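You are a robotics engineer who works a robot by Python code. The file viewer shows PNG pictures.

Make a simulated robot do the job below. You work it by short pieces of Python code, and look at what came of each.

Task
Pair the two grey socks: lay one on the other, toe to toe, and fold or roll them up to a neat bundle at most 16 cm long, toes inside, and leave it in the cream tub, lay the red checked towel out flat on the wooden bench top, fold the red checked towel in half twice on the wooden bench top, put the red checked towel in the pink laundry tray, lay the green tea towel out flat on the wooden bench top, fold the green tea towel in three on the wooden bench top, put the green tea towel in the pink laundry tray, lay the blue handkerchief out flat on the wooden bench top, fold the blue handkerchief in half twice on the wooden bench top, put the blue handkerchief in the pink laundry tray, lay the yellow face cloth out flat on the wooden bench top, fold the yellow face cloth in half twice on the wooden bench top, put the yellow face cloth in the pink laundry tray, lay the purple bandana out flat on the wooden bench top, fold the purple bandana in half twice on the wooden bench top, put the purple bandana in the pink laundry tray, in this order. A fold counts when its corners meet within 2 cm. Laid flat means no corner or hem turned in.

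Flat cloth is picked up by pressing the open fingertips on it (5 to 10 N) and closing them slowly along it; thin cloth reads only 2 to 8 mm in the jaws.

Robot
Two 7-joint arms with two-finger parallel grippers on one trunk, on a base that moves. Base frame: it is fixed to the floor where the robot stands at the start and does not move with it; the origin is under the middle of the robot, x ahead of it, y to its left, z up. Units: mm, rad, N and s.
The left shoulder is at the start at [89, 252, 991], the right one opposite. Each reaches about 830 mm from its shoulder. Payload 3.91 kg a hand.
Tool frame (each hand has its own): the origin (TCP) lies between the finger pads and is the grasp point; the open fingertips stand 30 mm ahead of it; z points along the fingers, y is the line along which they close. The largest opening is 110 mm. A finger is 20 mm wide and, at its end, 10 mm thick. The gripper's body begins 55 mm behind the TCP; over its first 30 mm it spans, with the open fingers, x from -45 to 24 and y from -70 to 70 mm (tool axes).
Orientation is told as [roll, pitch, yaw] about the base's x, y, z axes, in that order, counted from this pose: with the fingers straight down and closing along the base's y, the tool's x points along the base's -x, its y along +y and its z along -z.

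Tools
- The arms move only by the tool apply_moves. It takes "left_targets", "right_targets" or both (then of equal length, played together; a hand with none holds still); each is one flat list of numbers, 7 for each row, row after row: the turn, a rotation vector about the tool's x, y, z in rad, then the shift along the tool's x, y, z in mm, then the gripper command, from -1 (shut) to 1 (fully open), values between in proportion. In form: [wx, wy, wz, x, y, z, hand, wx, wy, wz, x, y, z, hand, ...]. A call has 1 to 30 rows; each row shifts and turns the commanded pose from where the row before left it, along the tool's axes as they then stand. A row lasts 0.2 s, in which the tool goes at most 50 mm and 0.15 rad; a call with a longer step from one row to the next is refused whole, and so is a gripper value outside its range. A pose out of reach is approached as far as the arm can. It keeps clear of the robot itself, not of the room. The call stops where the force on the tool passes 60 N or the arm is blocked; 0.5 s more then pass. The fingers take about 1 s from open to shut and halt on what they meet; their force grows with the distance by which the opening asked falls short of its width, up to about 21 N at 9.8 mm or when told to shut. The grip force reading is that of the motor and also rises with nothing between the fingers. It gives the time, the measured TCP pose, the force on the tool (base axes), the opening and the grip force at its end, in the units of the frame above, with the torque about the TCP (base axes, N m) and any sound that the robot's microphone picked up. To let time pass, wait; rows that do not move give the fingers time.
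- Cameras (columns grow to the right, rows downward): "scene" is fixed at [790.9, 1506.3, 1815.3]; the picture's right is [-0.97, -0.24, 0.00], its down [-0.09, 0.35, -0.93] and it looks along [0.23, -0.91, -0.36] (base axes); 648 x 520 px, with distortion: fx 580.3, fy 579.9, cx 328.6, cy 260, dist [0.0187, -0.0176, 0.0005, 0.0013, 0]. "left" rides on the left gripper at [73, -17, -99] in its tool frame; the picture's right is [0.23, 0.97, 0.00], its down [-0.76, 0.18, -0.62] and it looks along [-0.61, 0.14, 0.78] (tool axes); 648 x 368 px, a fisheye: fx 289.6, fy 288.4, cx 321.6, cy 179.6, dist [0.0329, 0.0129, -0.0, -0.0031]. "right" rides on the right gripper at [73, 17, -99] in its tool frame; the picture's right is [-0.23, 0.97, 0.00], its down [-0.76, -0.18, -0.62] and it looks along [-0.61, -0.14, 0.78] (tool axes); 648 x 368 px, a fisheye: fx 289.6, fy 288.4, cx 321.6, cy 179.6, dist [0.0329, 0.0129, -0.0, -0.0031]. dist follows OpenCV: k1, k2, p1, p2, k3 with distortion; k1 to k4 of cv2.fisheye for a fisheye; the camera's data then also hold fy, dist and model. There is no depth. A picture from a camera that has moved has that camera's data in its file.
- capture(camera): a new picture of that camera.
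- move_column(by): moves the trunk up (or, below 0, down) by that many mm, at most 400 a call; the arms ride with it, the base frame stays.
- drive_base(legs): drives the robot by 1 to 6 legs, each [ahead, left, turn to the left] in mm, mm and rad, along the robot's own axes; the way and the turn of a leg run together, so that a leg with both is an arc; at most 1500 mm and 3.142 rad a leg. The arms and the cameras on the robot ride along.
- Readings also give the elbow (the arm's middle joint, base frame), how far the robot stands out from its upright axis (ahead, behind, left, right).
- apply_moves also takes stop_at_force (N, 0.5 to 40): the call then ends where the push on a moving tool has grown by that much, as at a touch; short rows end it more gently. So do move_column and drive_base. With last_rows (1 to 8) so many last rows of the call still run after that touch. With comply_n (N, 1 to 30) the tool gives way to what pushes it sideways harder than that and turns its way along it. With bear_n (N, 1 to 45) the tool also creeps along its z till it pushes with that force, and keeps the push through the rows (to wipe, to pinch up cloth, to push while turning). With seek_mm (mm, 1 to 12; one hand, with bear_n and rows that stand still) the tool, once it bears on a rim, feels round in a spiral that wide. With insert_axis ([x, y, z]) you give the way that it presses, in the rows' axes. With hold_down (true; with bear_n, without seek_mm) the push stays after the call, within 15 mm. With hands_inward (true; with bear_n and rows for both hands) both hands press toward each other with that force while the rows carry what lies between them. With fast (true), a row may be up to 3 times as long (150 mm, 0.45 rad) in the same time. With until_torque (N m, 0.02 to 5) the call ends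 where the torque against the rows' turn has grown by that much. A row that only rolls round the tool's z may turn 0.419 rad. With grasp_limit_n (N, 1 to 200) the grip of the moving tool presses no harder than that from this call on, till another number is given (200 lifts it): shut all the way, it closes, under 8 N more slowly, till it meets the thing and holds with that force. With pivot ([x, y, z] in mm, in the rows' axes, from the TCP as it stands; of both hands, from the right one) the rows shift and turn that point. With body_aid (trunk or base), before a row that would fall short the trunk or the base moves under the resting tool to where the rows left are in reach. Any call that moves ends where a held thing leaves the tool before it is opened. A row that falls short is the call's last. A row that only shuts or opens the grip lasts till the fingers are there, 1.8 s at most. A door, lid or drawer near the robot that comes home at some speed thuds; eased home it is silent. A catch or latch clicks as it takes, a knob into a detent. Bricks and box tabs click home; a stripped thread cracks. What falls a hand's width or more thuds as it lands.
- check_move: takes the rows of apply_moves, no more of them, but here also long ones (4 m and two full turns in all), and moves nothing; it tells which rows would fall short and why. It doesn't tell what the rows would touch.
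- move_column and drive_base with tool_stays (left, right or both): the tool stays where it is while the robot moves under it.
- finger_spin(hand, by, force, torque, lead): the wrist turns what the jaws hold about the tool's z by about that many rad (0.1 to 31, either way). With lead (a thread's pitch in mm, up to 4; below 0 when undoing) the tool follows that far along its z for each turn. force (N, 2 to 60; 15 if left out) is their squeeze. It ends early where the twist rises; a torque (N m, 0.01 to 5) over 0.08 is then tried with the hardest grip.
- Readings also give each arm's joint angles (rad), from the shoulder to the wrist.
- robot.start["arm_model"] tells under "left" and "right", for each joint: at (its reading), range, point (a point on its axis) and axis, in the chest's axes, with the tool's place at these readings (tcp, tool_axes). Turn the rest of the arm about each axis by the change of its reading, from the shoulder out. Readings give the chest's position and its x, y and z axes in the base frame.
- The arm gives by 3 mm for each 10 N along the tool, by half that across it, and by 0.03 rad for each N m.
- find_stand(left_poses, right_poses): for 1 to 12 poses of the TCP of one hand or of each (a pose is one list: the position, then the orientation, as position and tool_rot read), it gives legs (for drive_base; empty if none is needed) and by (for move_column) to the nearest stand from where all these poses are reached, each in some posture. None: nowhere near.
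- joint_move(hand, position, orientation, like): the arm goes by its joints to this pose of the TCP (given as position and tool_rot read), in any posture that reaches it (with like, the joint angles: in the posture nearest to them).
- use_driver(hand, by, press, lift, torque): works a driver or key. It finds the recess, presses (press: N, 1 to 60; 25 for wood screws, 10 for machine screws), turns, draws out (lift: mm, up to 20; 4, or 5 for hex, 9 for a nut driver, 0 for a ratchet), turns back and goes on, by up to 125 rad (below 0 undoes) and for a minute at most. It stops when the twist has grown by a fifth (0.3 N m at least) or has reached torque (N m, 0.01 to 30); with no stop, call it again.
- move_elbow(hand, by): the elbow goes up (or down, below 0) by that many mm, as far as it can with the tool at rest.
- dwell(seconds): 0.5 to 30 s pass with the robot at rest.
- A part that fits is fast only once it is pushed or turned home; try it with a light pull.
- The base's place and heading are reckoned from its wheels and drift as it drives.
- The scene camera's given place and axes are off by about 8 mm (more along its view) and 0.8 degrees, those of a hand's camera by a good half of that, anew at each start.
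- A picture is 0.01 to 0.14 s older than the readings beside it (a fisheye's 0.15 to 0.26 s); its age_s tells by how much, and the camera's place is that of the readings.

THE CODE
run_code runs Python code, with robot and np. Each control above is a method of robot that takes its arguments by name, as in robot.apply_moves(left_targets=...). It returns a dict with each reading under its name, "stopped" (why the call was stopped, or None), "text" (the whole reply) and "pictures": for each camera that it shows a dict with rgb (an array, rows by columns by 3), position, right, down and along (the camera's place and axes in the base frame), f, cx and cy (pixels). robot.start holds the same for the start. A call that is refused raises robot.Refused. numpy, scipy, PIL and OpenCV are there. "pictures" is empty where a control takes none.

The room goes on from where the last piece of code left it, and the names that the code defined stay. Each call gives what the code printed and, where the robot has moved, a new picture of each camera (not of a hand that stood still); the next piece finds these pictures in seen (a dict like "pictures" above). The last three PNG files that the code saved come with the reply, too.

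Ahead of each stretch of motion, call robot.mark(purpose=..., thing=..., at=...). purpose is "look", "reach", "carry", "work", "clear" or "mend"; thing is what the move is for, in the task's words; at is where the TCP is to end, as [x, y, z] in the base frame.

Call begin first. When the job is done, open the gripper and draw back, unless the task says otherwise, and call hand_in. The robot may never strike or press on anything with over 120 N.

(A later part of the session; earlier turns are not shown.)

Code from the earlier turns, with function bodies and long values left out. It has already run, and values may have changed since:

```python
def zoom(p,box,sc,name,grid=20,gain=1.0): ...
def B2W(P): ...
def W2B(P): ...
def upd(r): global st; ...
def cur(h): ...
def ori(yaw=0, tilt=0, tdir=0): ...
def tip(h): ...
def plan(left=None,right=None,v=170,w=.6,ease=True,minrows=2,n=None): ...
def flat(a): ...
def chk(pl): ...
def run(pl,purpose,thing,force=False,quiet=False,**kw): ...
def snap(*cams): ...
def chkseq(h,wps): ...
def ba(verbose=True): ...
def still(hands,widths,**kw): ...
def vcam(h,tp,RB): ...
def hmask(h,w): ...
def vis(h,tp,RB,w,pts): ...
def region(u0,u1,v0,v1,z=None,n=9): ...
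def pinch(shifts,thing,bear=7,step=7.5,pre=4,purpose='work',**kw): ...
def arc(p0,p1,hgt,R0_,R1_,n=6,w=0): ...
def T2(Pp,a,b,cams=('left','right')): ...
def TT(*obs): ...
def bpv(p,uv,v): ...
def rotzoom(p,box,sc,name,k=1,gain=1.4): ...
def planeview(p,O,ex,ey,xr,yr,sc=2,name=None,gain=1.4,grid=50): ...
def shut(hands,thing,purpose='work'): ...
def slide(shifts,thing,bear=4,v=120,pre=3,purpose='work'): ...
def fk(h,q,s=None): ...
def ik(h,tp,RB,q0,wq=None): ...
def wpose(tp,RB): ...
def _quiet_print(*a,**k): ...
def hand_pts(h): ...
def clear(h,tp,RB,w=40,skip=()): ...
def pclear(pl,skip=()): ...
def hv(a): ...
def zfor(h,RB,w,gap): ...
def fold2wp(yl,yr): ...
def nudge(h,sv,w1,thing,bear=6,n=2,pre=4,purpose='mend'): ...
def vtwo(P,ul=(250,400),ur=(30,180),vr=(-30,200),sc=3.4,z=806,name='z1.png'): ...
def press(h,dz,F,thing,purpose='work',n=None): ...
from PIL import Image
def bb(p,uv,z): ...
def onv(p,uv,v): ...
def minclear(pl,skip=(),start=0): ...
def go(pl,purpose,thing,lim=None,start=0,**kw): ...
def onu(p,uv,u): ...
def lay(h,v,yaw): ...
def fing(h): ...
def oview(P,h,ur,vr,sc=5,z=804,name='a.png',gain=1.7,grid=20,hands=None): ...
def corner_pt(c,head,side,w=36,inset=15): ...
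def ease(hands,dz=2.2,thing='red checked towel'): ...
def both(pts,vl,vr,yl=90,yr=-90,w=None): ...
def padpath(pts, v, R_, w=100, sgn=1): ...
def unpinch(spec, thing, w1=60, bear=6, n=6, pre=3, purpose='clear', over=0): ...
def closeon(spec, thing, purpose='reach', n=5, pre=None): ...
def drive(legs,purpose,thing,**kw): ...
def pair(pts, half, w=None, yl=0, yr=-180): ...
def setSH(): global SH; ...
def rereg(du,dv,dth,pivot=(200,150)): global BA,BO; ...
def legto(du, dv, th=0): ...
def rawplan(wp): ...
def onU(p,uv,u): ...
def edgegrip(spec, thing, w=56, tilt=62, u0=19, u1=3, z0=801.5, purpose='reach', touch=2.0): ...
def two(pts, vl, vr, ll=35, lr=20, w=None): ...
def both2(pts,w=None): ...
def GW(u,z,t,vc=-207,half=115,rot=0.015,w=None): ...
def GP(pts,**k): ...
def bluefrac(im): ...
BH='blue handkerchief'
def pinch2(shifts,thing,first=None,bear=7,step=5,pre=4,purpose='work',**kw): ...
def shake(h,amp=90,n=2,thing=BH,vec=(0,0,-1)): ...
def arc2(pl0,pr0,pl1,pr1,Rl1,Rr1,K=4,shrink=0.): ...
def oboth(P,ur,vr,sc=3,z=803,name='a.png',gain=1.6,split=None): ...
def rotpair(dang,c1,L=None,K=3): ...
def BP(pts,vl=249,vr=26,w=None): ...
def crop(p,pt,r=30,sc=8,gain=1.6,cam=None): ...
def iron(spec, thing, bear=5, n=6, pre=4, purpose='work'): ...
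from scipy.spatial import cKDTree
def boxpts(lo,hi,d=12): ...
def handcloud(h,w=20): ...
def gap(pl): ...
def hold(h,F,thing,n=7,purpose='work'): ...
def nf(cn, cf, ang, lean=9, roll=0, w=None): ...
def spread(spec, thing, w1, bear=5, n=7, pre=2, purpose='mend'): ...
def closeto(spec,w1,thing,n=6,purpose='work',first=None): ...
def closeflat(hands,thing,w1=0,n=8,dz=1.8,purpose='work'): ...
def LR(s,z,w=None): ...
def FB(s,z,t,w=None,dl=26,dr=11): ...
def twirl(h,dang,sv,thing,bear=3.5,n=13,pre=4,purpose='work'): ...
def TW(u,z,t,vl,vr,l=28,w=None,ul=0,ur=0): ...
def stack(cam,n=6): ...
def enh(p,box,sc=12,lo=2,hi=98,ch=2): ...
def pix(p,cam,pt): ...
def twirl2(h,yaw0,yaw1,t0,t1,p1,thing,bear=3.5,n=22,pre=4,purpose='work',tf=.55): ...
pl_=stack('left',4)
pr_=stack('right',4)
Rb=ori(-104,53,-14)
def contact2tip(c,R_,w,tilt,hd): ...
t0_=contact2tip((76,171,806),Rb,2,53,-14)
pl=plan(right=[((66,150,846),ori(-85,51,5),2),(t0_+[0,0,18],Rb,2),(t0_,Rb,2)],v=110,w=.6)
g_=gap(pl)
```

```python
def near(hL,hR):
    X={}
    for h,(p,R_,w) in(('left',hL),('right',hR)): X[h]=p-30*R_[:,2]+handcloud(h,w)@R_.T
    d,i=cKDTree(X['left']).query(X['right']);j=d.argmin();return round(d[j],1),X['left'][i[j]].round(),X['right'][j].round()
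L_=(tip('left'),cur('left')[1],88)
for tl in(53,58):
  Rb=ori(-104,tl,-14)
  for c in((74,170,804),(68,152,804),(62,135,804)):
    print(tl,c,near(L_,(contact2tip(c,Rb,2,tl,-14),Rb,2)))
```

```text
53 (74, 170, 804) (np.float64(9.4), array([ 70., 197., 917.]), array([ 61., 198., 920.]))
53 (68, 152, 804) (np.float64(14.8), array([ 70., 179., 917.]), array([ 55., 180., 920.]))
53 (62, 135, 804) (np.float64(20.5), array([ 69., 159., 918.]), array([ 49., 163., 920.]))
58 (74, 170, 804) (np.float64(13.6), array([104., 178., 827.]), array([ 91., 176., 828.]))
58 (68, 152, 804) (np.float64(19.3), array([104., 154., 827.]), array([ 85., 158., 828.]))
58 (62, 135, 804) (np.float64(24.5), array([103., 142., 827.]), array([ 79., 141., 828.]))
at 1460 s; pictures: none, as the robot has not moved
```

```python
Rb=ori(-104,58,-14)
t0_=contact2tip((74,171,806),Rb,2,58,-14)
pl=plan(right=[((64,150,846),ori(-85,54,5),2),(t0_+[0,0,18],Rb,2),(t0_,Rb,2)],v=110,w=.6)
print(gap(pl));go(pl,'mend',BH,quiet=True)
hold('left',8,BH,n=4,purpose='mend')
slide({'right':(-20,-58,0)},BH,bear=1.5,v=45,pre=3,purpose='mend')
P=snap()
oview(P,'left',(0,160),(80,280),sc=4,z=806,name='a.png')
oview(P,'right',(0,160),(80,280),sc=4,z=806,name='b.png')
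```

```text
[18, 17, 17, 18, 19, 19, 19, 14, 14, 14]
{'r.reach': 441, 'r.bench': 26, 'r.ftip': 5.0}
t 1463.6 stopped: None
left: tcp[114.4 189.5 831.9] tip[114.3 189.4 801.9] z[-0.   -0.01 -1.  ] y[-0.02 -1.    0.01] w=87.6 gf=0.0 F=[0.3, 1.6, 6.5] q=[ 2.23  0.16 -1.54  1.16 -1.55  1.62  0.96] el=[ -82.  431. 1008.]
right: tcp[ 55.8 174.4 830. ] tip[ 80.6 168.2 814.2] z[ 0.82 -0.21 -0.53] y[ 0.51 -0.13  0.85] w=1.2 gf=0.1 F=[-0.2, -0.2, 0.0] q=[ 2.26  0.04 -1.83  1.8  -2.47  1.78  0.46] el=[ -76.  -83. 1010.]
t 1466.2 stopped: None
left: tcp[114.4 189.5 831.9] tip[114.3 189.4 801.9] z[-0.   -0.01 -1.  ] y[-0.02 -1.    0.01] w=87.6 gf=0.0 F=[0.2, 0.4, 6.9] q=[ 2.23  0.16 -1.54  1.16 -1.55  1.62  0.96] el=[ -79.  432. 1007.]
right: tcp[ 39.4 114.8 827.1] tip[ 64.1 108.7 811.3] z[ 0.82 -0.2  -0.53] y[ 0.51 -0.13  0.85] w=1.2 gf=0.0 F=[-0.5, 0.1, 0.3] q=[ 2.28  0.21 -1.86  2.01 -2.5   1.8   0.5 ] el=[ -77. -140. 1013.]
at 1466 s; pictures: scene, right, a.png, b.png
```

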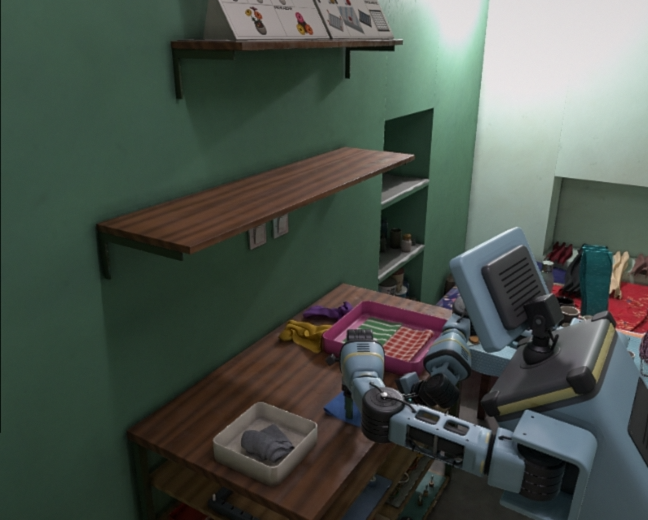

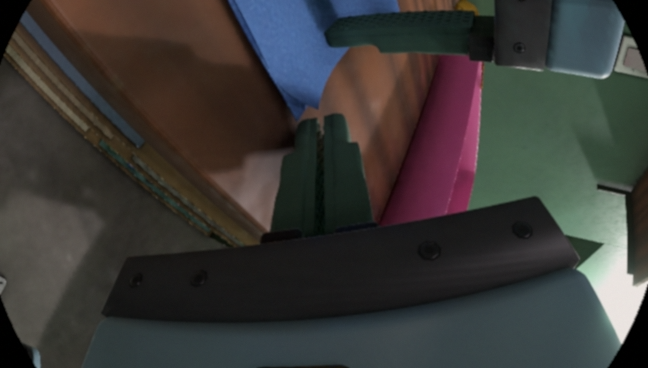

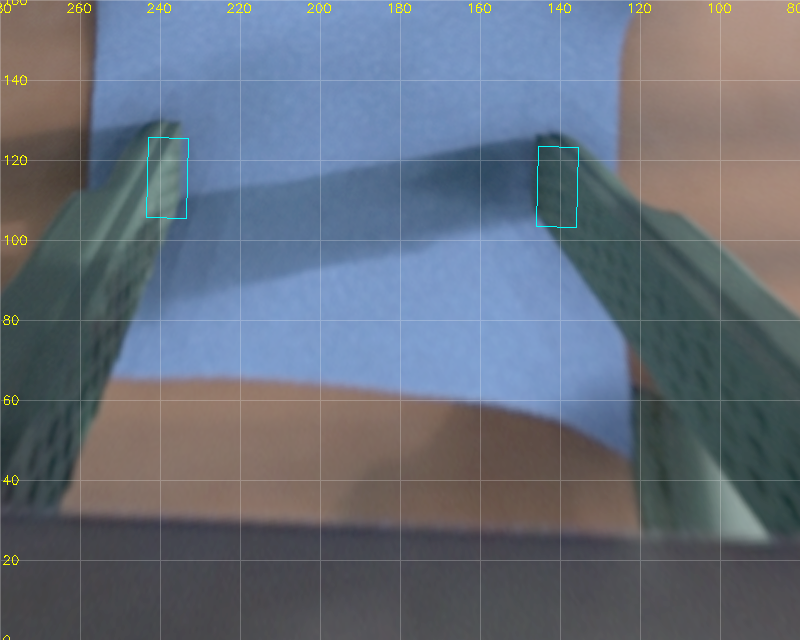

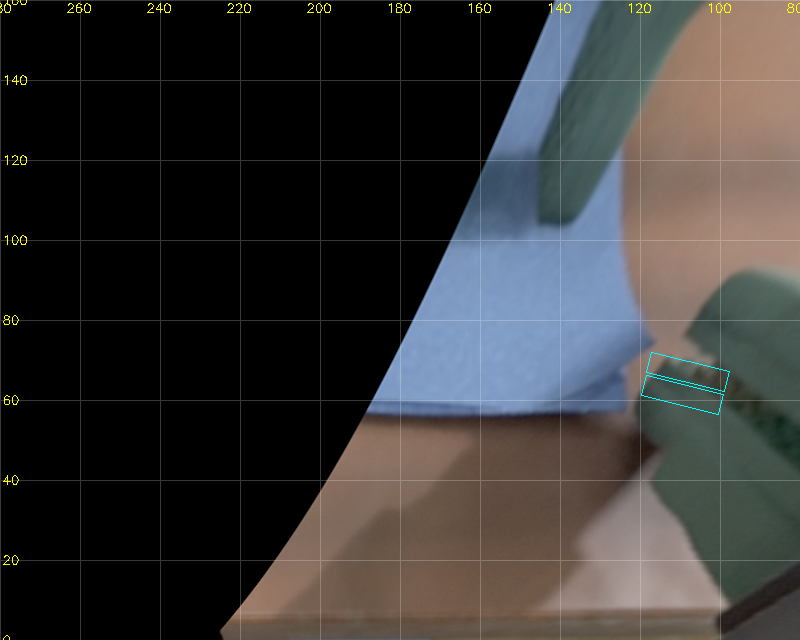

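```python
pl_=stack('left',3);pr_=stack('right',3)
zoom(pr_,(270,70,335,130),14,'a.png',gain=1.8,grid=5)
zoom(pl_,(360,205,425,260),14,'b.png',gain=1.8,grid=5)
print(W2B(pr_['position']))
print('A',TT((pl_,'left',pix(pl_,'left',(44,120,806))),(pr_,'right',pix(pr_,'right',(74.5,116,806)))))
```

```text
[-16.66973819 205.99864708 895.8       ]
A (array([ 60., 130., 820.]), [0.1, 0.1])
at 1466 s; pictures: a.png, b.png
```

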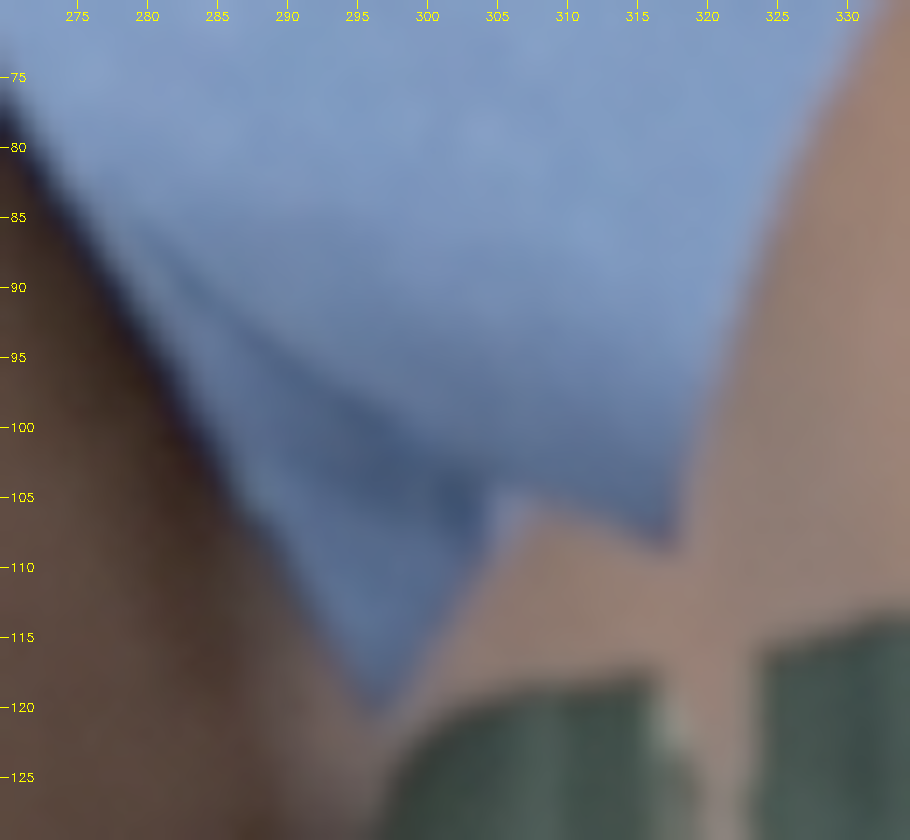

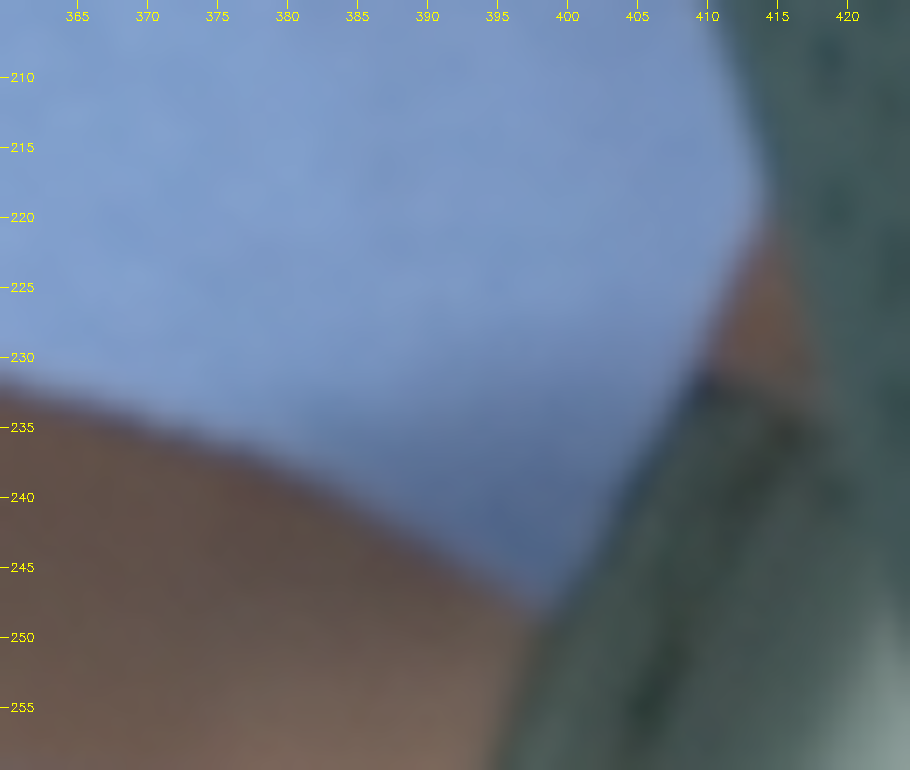

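```python
pl=plan(left=[((114,189.5,812),None,88),((116,189.5,820),None,88)],right=[((42,100,822),ori(-100,57,-10),10),((-8,118,836),ori(-90,55,0),30)],v=110)
print(gap(pl));go(pl,'clear',BH)
upd(robot.dwell(seconds=1.0))
P=snap()
oview(P,'left',(0,200),(80,280),sc=4,z=806,name='a.png')
oview(P,'right',(0,200),(80,280),sc=4,z=806,name='b.png')
```

```text
[36, 48, 60, 65, 71, 75]
{'l.reach': 567, 'l.ftip': 3.0, 'r.reach': 381, 'r.bench': 43, 'r.ftip': 2.7}
rows 6
t 1468.9 stopped: None
left: tcp[115.6 189.7 845.5] tip[115.5 189.7 815.5] z[-0.  0. -1.] y[-0.02 -1.   -0.  ] w=87.7 gf=0.0 F=[0.0, 0.2, -0.4] q=[ 2.26  0.16 -1.54  1.14 -1.53  1.64  0.96] el=[ -80.  426. 1015.]
right: tcp[-34.1 118.7 854.5] tip[ -9.6 118.8 837.2] z[ 0.82  0.   -0.58] y[0.58 0.   0.82] w=30.0 gf=0.1 F=[0.3, -0.7, -0.3] q=[ 2.48  0.24 -1.91  2.32 -2.38  1.69  0.58] el=[ -89. -149. 1076.]
at 1470 s; pictures: scene, right, left, a.png, b.png
```

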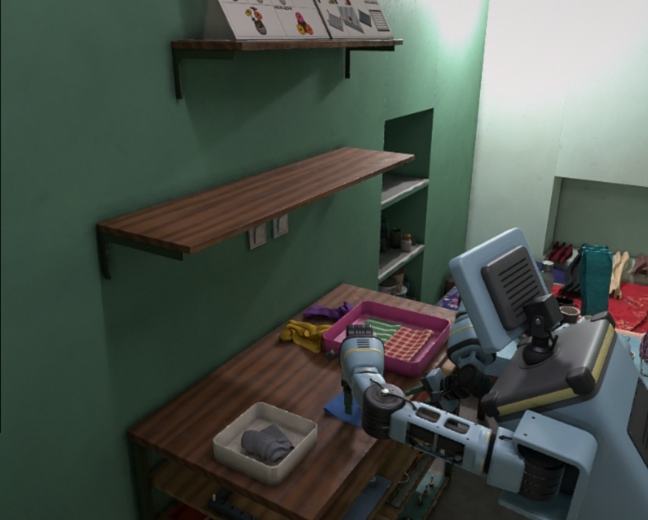

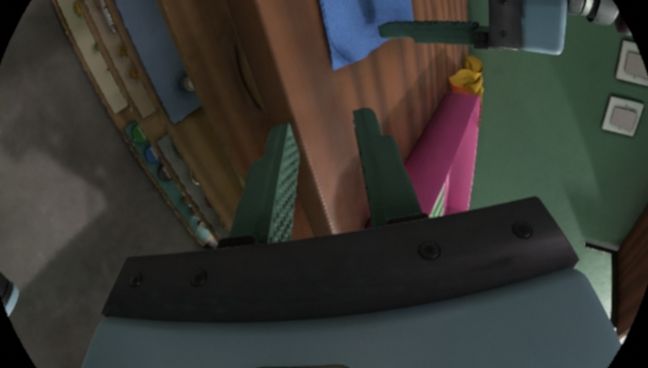

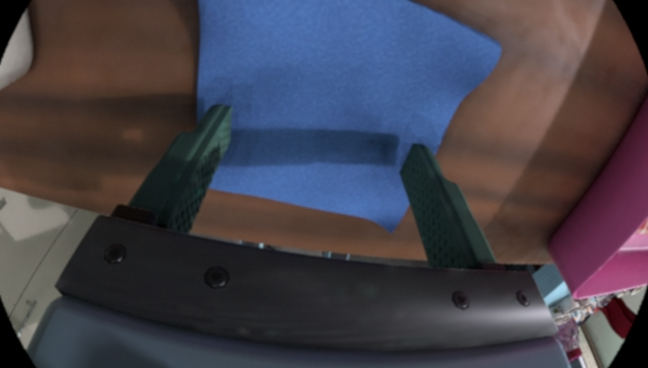

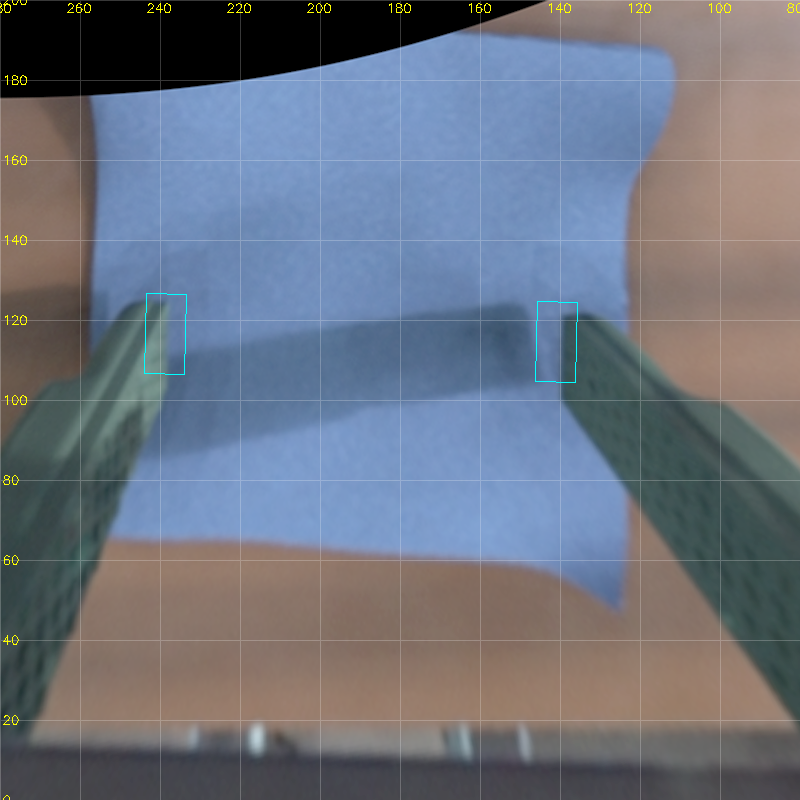

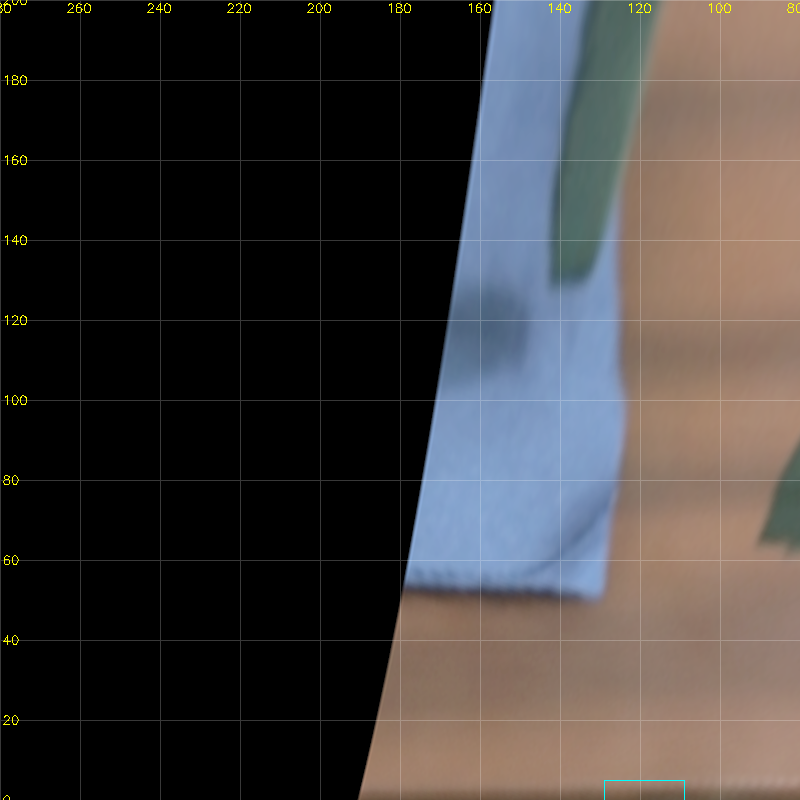

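```python
Rb=ori(-90,58,0)
t1_=contact2tip((-6,129,832),Rb,2,58,0)
pl=plan(left=[((115.5,189.6,805),None,88)],right=[(t1_,Rb,2)],v=80)
go(pl,'reach',BH,quiet=True)
twirl('left',2.5,(-60,0,0),BH,bear=4,n=6,pre=3)
P=snap()
oview(P,'left',(-40,160),(80,280),sc=4,z=803,name='a.png')
oview(P,'right',(-40,160),(80,280),sc=4,z=803,name='b.png')
```

```text
{'l.reach': 567, 'l.ftip': 3.9, 'r.reach': 318, 'r.ftip': 19.2}
t 1473.0 stopped: None
left: tcp[ 54.9 188.7 832.5] tip[ 55.1 188.7 802.5] z[ 0.01 -0.   -1.  ] y[ 0.02 -1.    0.  ] w=88.0 gf=0.2 F=[1.5, -0.3, 4.4] q=[ 2.24  0.27 -1.54  1.47 -1.54  1.61  1.23] el=[ -85.  464. 1007.]
right: tcp[-24.6 129.9 856.1] tip[  0.9 129.8 840.3] z[ 0.85 -0.   -0.53] y[ 0.53 -0.01  0.85] w=0.0 gf=16.1 F=[0.4, 0.2, 0.2] q=[ 2.48  0.2  -1.93  2.28 -2.42  1.72  0.59] el=[ -87. -136. 1077.]
at 1473 s; pictures: scene, right, left, a.png, b.png
```

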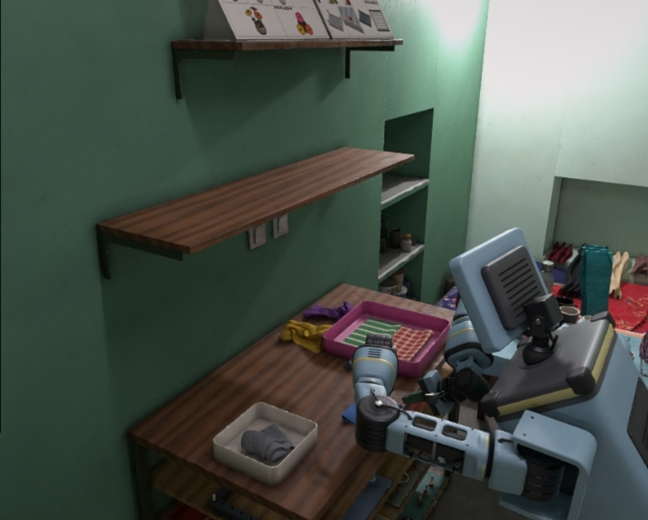

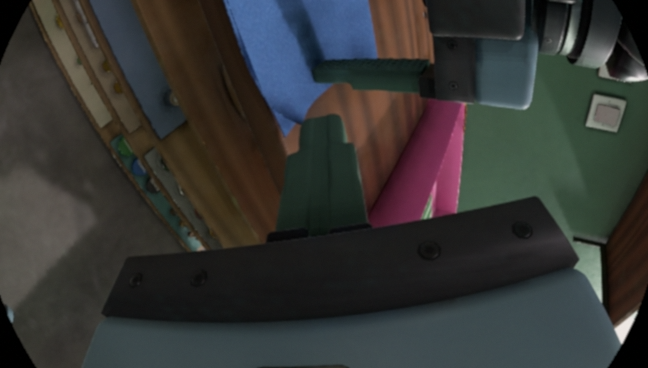

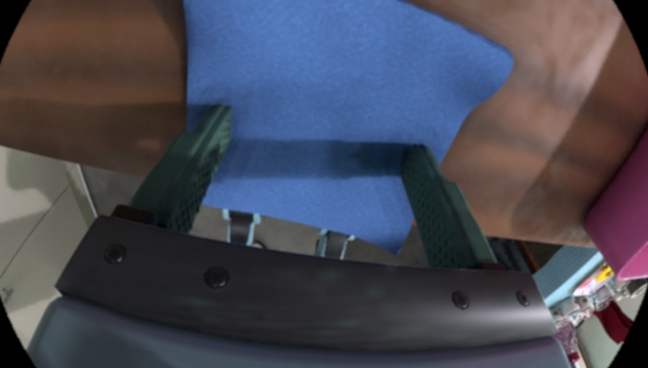

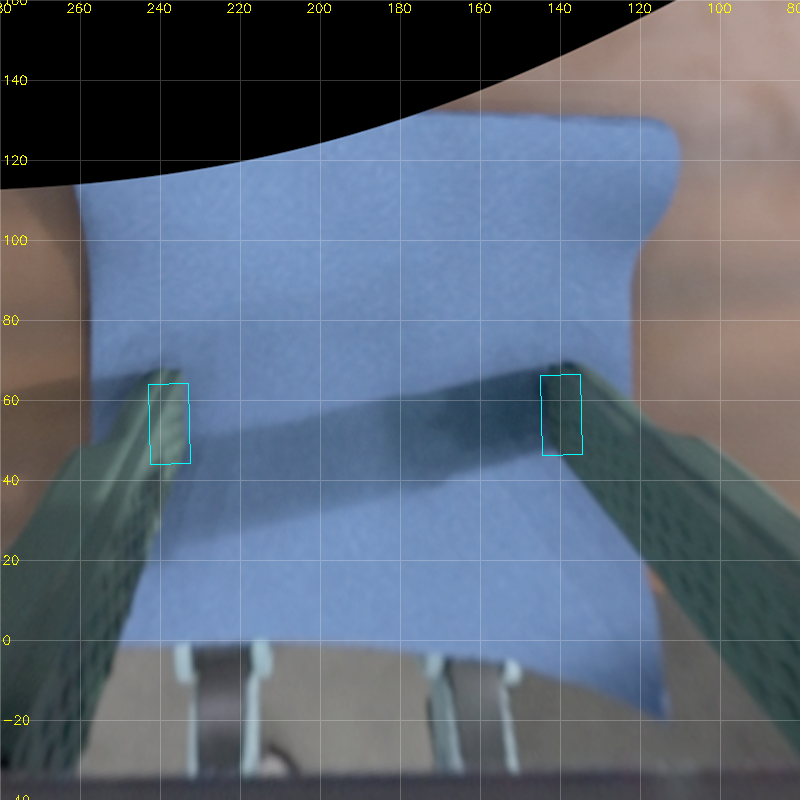

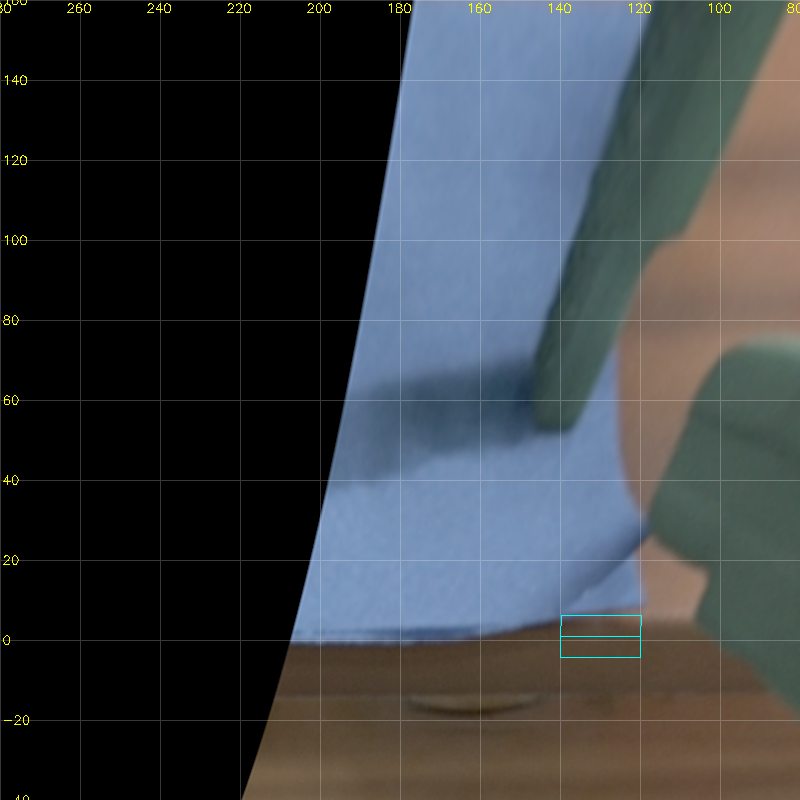

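```python
C=lambda c:(contact2tip(c,Rb,0,58,0),Rb,2)
pl=plan(right=[C((8,130,831)),C((10,130,814)),C((3,130,803.5)),C((-2,130,794)),C((-14,130,789))],v=45)
print(gap(pl));go(pl,'mend',BH,lim=dict(ftip=-20),quiet=True)
Rg=ori(-90,60,0)
pl=plan(left=[((56,190,822),None,88),((75,250,880),ori(170,10,-90),70)],right=[((-26,135,803),Rb,12),((-22,160,806),Rg,50)],v=130)
print(gap(pl));go(pl,'clear',BH,lim=dict(ftip=-40))
upd(robot.dwell(seconds=1.0))
P=snap()
oview(P,'left',(-40,160),(80,280),sc=4,z=803,name='a.png')
oview(P,'right',(-40,160),(80,280),sc=4,z=803,name='b.png')
```

```text
[27, 23, 23, 22, 26, 31, 36, 43, 46]
{'r.reach': 332, 'r.ftip': -12.8}
[54, 61, 63, 69, 77, 81]
{'l.reach': 511, 'l.ftip': 8.5, 'r.reach': 332, 'r.ftip': -25.3}
rows 6
t 1477.1 stopped: None
left: tcp[ 75.4 257.5 907.2] tip[ 75.2 252.5 877.6] z[-0.   -0.17 -0.99] y[-0.18 -0.97  0.17] w=70.2 gf=0.0 F=[0.2, -0.4, -0.2] q=[ 2.28  0.47 -1.41  1.49 -1.42  1.63  0.86] el=[-105.  532. 1030.]
right: tcp[-47.4 159.9 819.2] tip[-21.4 160.1 804.2] z[ 0.87  0.   -0.5 ] y[ 0.5  -0.    0.87] w=49.4 gf=0.2 F=[0.1, -0.5, -0.4] q=[ 2.48 -0.   -2.05  2.23 -2.43  1.73  0.79] el=[ -86.  -71. 1079.]
at 1478 s; pictures: scene, right, left, a.png, b.png
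```

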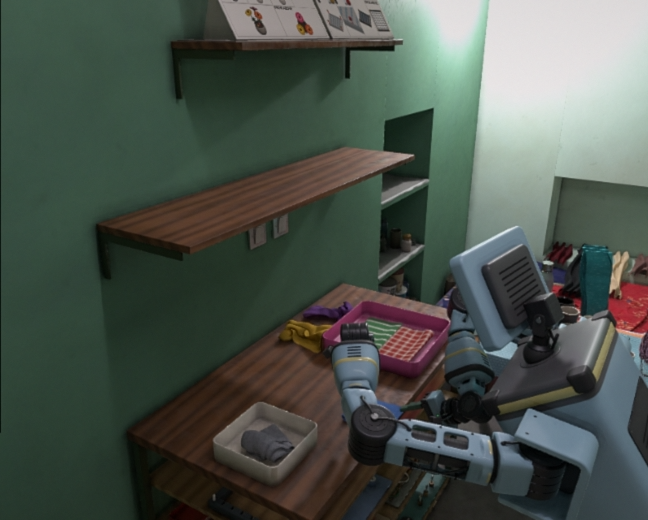

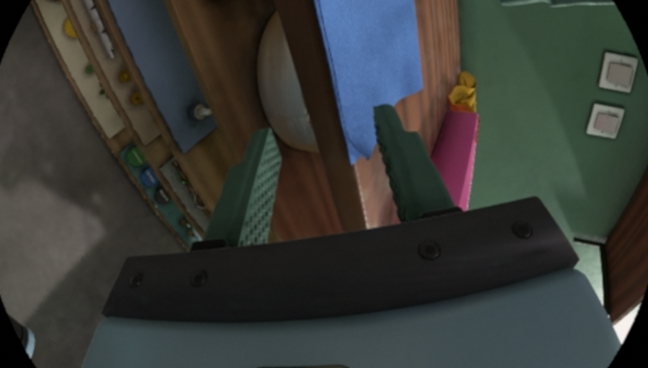

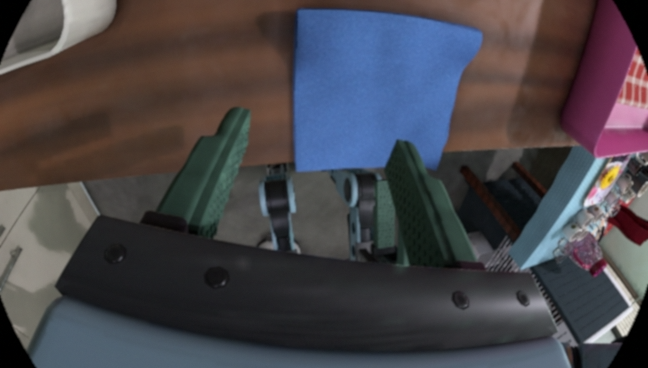

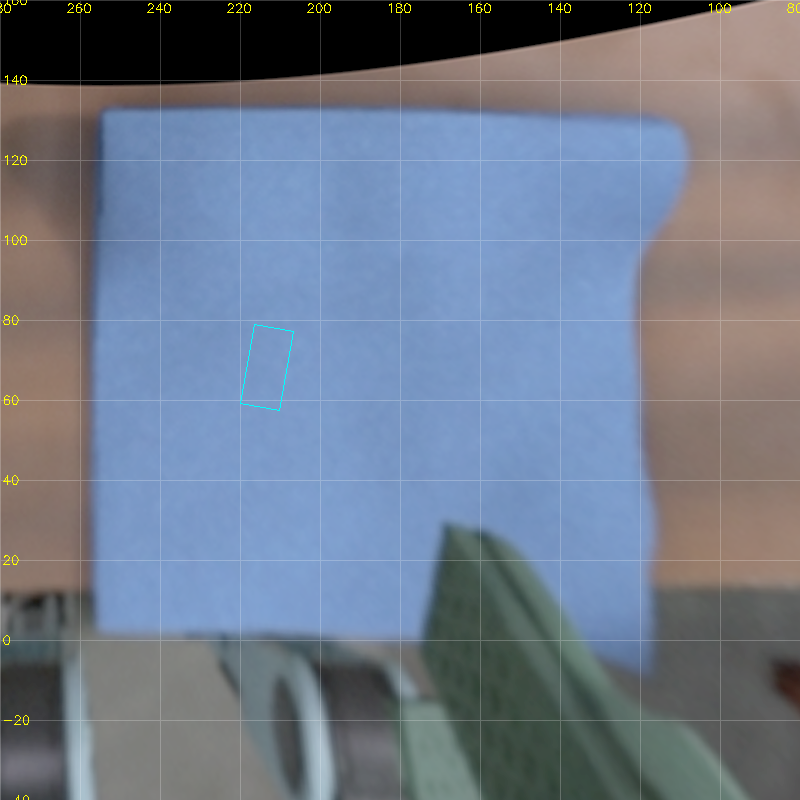

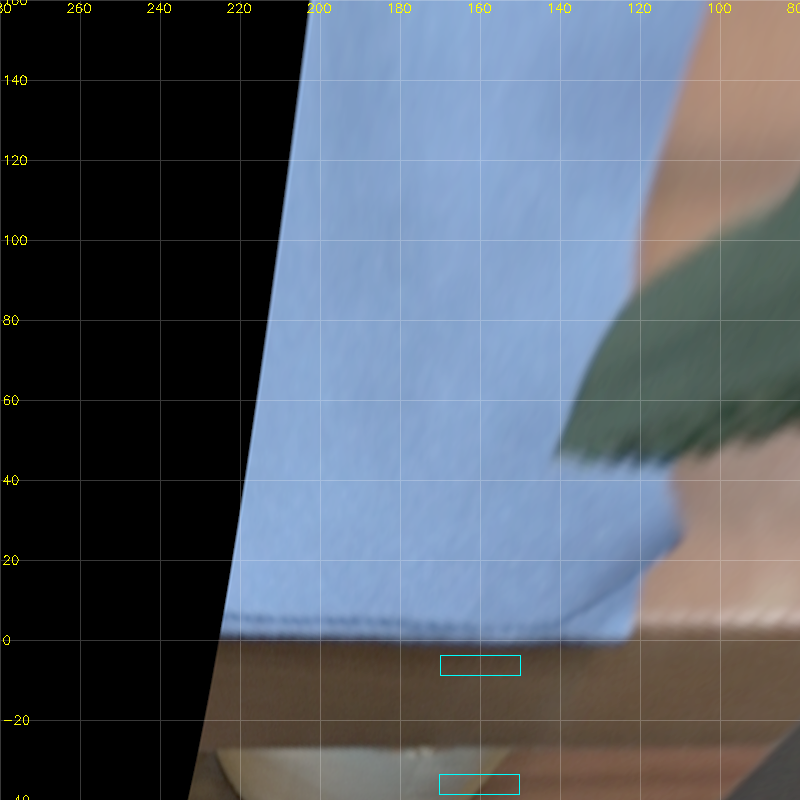

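```python
print('A',TT((P['left'],'left',pix(P['left'],'left',(-10,116,803))),(P['right'],'right',pix(P['right'],'right',(25,108.5,803)))))
edgegrip({'right':(188,-90,7.5)},BH,w=54,tilt=60,u0=26,u1=3,z0=803)
P=snap()
oview(P,'left',(-60,160),(80,300),sc=4,z=803,name='a.png')
```

```text
A (array([  1., 127., 816.]), [0.6, 0.6])
{'r.reach': 380, 'r.ftip': -48.4}
t 1481.0 stopped: None
left: tcp[ 75.2 257.3 907.3] tip[ 75.1 252.3 877.7] z[-0.   -0.17 -0.99] y[-0.18 -0.97  0.17] w=70.2 gf=0.0 F=[0.4, 0.8, 0.0] q=[ 2.28  0.47 -1.41  1.49 -1.42  1.63  0.86] el=[-105.  532. 1030.]
right: tcp[-12.6 188.5 793.9] tip[ 13.5 188.4 779. ] z[ 0.87 -0.   -0.5 ] y[0.5  0.   0.87] w=53.9 gf=0.3 F=[-1.2, 0.1, 1.9] q=[ 2.42 -0.06 -2.09  2.04 -2.48  1.64  0.73] el=[ -83.  -50. 1056.]
t 1483.2 stopped: None
left: tcp[ 75.2 257.2 907.3] tip[ 75.1 252.2 877.7] z[-0.   -0.17 -0.99] y[-0.18 -0.97  0.17] w=70.2 gf=0.0 F=[-0.8, -0.9, 0.0] q=[ 2.28  0.47 -1.41  1.49 -1.42  1.63  0.86] el=[-105.  532. 1030.]
right: tcp[-20.1 190.3 819.4] tip[  6.1 190.1 804.7] z[ 0.87 -0.   -0.49] y[ 0.49 -0.    0.87] w=4.4 gf=13.3 F=[1.4, -0.3, 3.2] q=[ 2.46 -0.05 -2.04  2.08 -2.44  1.68  0.72] el=[ -88.  -55. 1073.]
at 1483 s; pictures: scene, right, a.png
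```

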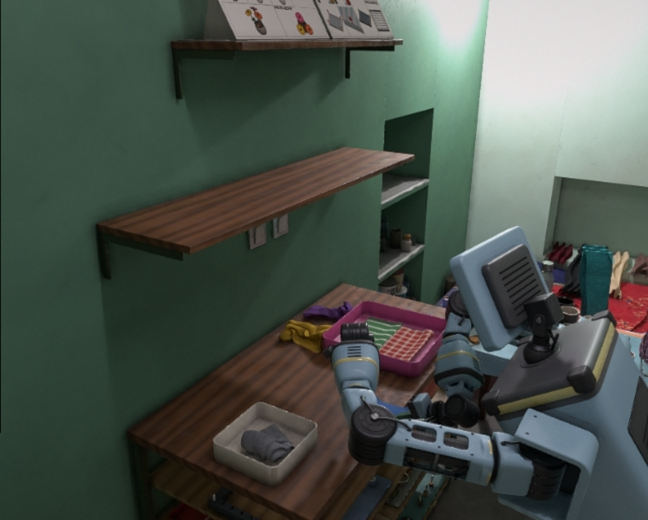

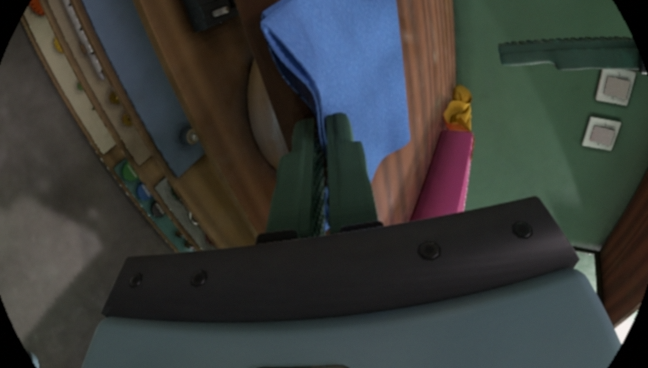

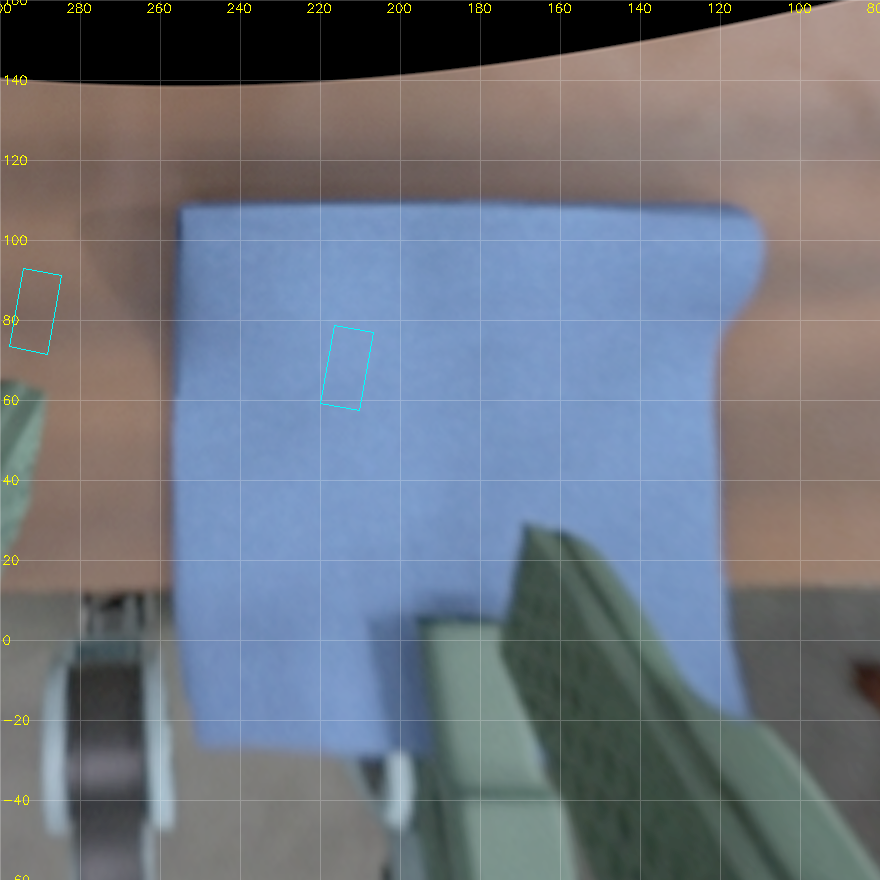

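```python
pl=plan(left=[((95,275,895),ori(150,12,-80),60),((115,285,910),ori(125,14,-60),55),((130,280,915),ori(100,15,-40),50)],right=[((14,180,850),ori(-90,58,0),0),((90,60,955),ori(-90,50,0),0),((225,-138,962),ori(-90,42,0),0)],v=170)
g_=gap(pl);print(g_);assert min(g_)>15
go(pl,'carry',BH)
P=snap()
oview(P,'right',(20,420),(-400,0),sc=2.2,z=820,name='a.png')
zoom(P['scene'],(330,250,470,390),6,'b.png',gain=1.5)
```

```text
[78, 74, 69, 67, 53, 53, 67, 80, 101, 108, 119, 138, 161, 187, 215, 237, 245]
{'l.reach': 520, 'l.tub': 43, 'r.reach': 501, 'r.ftip': -1.3}
rows 17
t 1487.0 stopped: None
left: tcp[123.7 283.1 945.1] tip[129.8 278.1 916.2] z[ 0.2  -0.17 -0.96] y[-0.97 -0.19 -0.17] w=50.2 gf=0.0 F=[-0.8, 0.3, -0.1] q=[ 2.32  0.49 -1.35  1.43 -1.57  1.6  -0.45] el=[-109.  537. 1038.]
right: tcp[ 205.6 -138.1  981.4] tip[ 225.6 -138.   959. ] z[ 0.67  0.   -0.75] y[0.75 0.01 0.67] w=3.2 gf=20.8 F=[-0.2, -0.7, 1.1] q=[ 2.57  0.8  -1.75  1.52 -1.82  1.13 -0.78] el=[-169. -315. 1086.]
at 1488 s; pictures: scene, right, left, a.png, b.png
```

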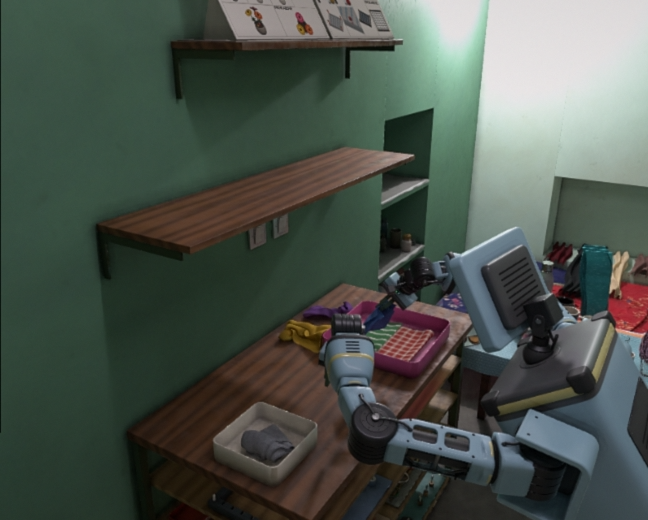

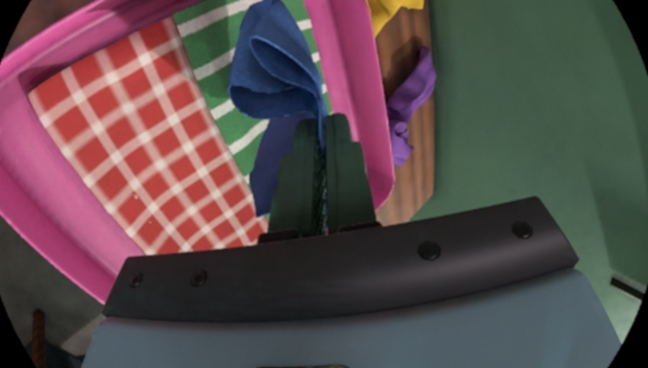

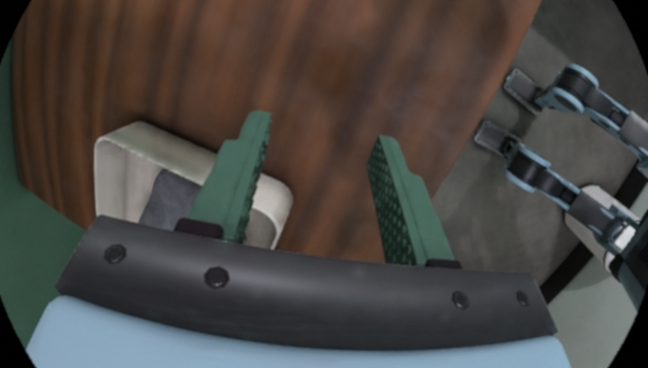

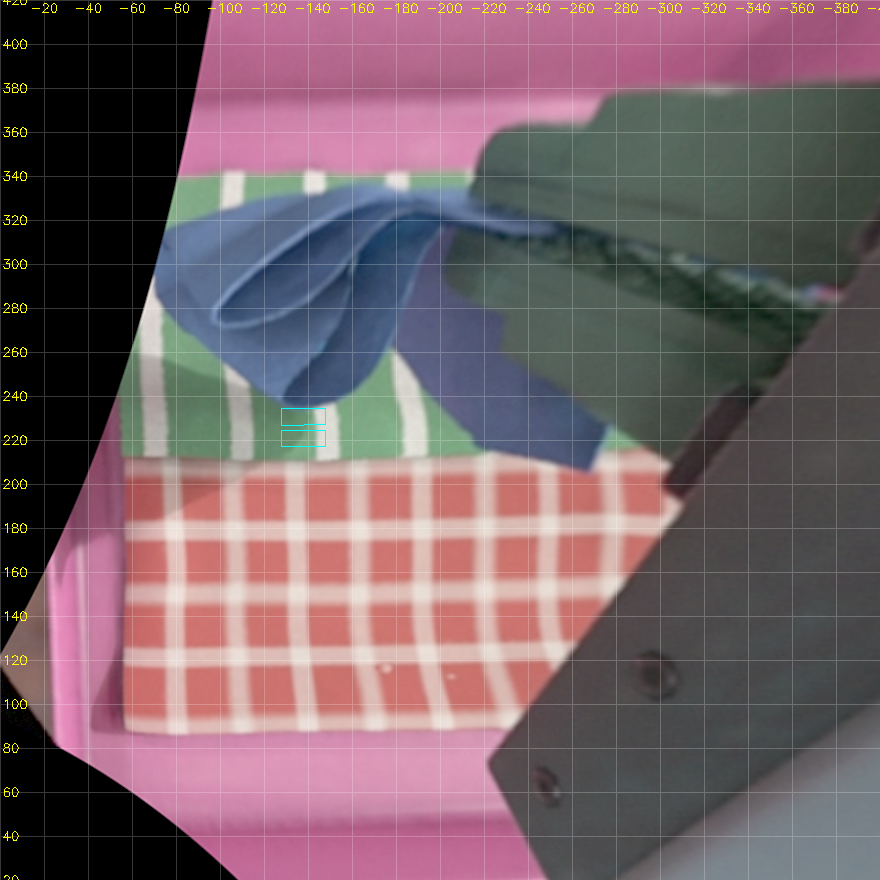

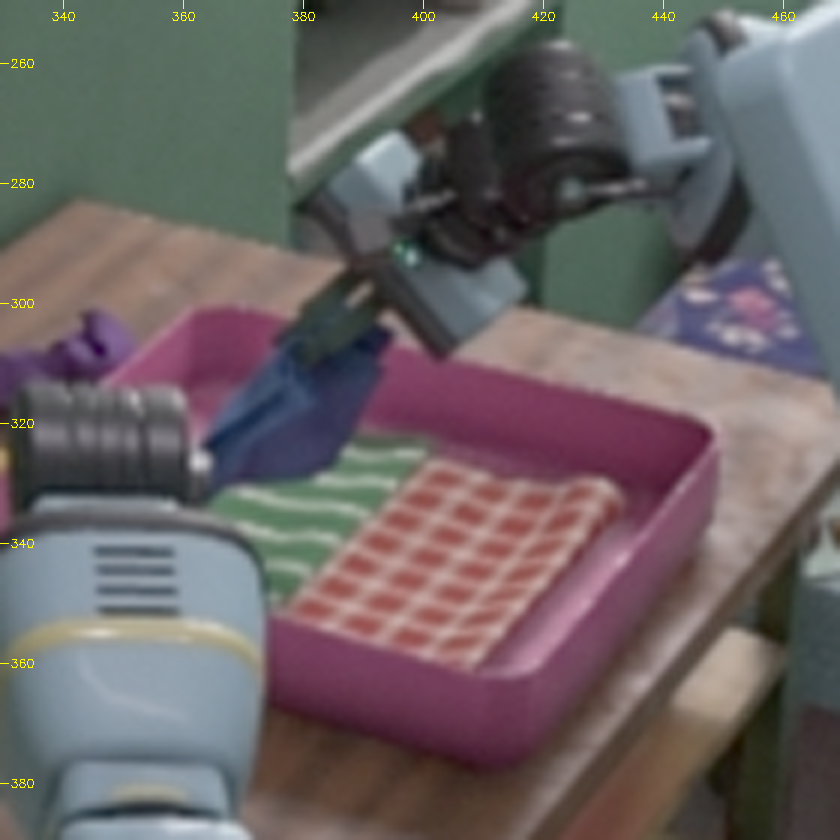

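```python
Rl=ori(-90,50,0)
pl=plan(right=[((275,-140,935),Rl,0),((290,-140,905),Rl,0),((268,-140,868),Rl,0),((245,-140,843),Rl,0),((226,-140,833),ori(-90,48,0),0)],v=150)
go(pl,'carry',BH)
P=snap()
oview(P,'right',(120,400),(-280,0),sc=3,z=820,name='a.png')
zoom(P['scene'],(330,270,440,370),8,'b.png',gain=1.5)
```

```text
{'r.bench': 37, 'r.trayN': 42, 'r.reach': 529, 'r.ftip': 24.6, 'r.trayL': 45}
rows 8
t 1490.5 stopped: None
left: tcp[123.8 283.6 945.1] tip[129.8 278.6 916.1] z[ 0.2  -0.17 -0.97] y[-0.97 -0.19 -0.17] w=50.2 gf=0.1 F=[-0.1, -0.5, 0.3] q=[ 2.31  0.49 -1.35  1.43 -1.57  1.6  -0.45] el=[-111.  538. 1041.]
right: tcp[ 204.1 -140.2  852.5] tip[ 226.3 -140.3  832.3] z[ 0.74 -0.   -0.67] y[ 0.67 -0.    0.74] w=3.2 gf=20.8 F=[0.0, -0.1, 0.8] q=[ 2.35  0.87 -1.85  1.67 -2.22  0.89 -0.46] el=[-175. -335. 1028.]
at 1491 s; pictures: scene, right, a.png, b.png
```

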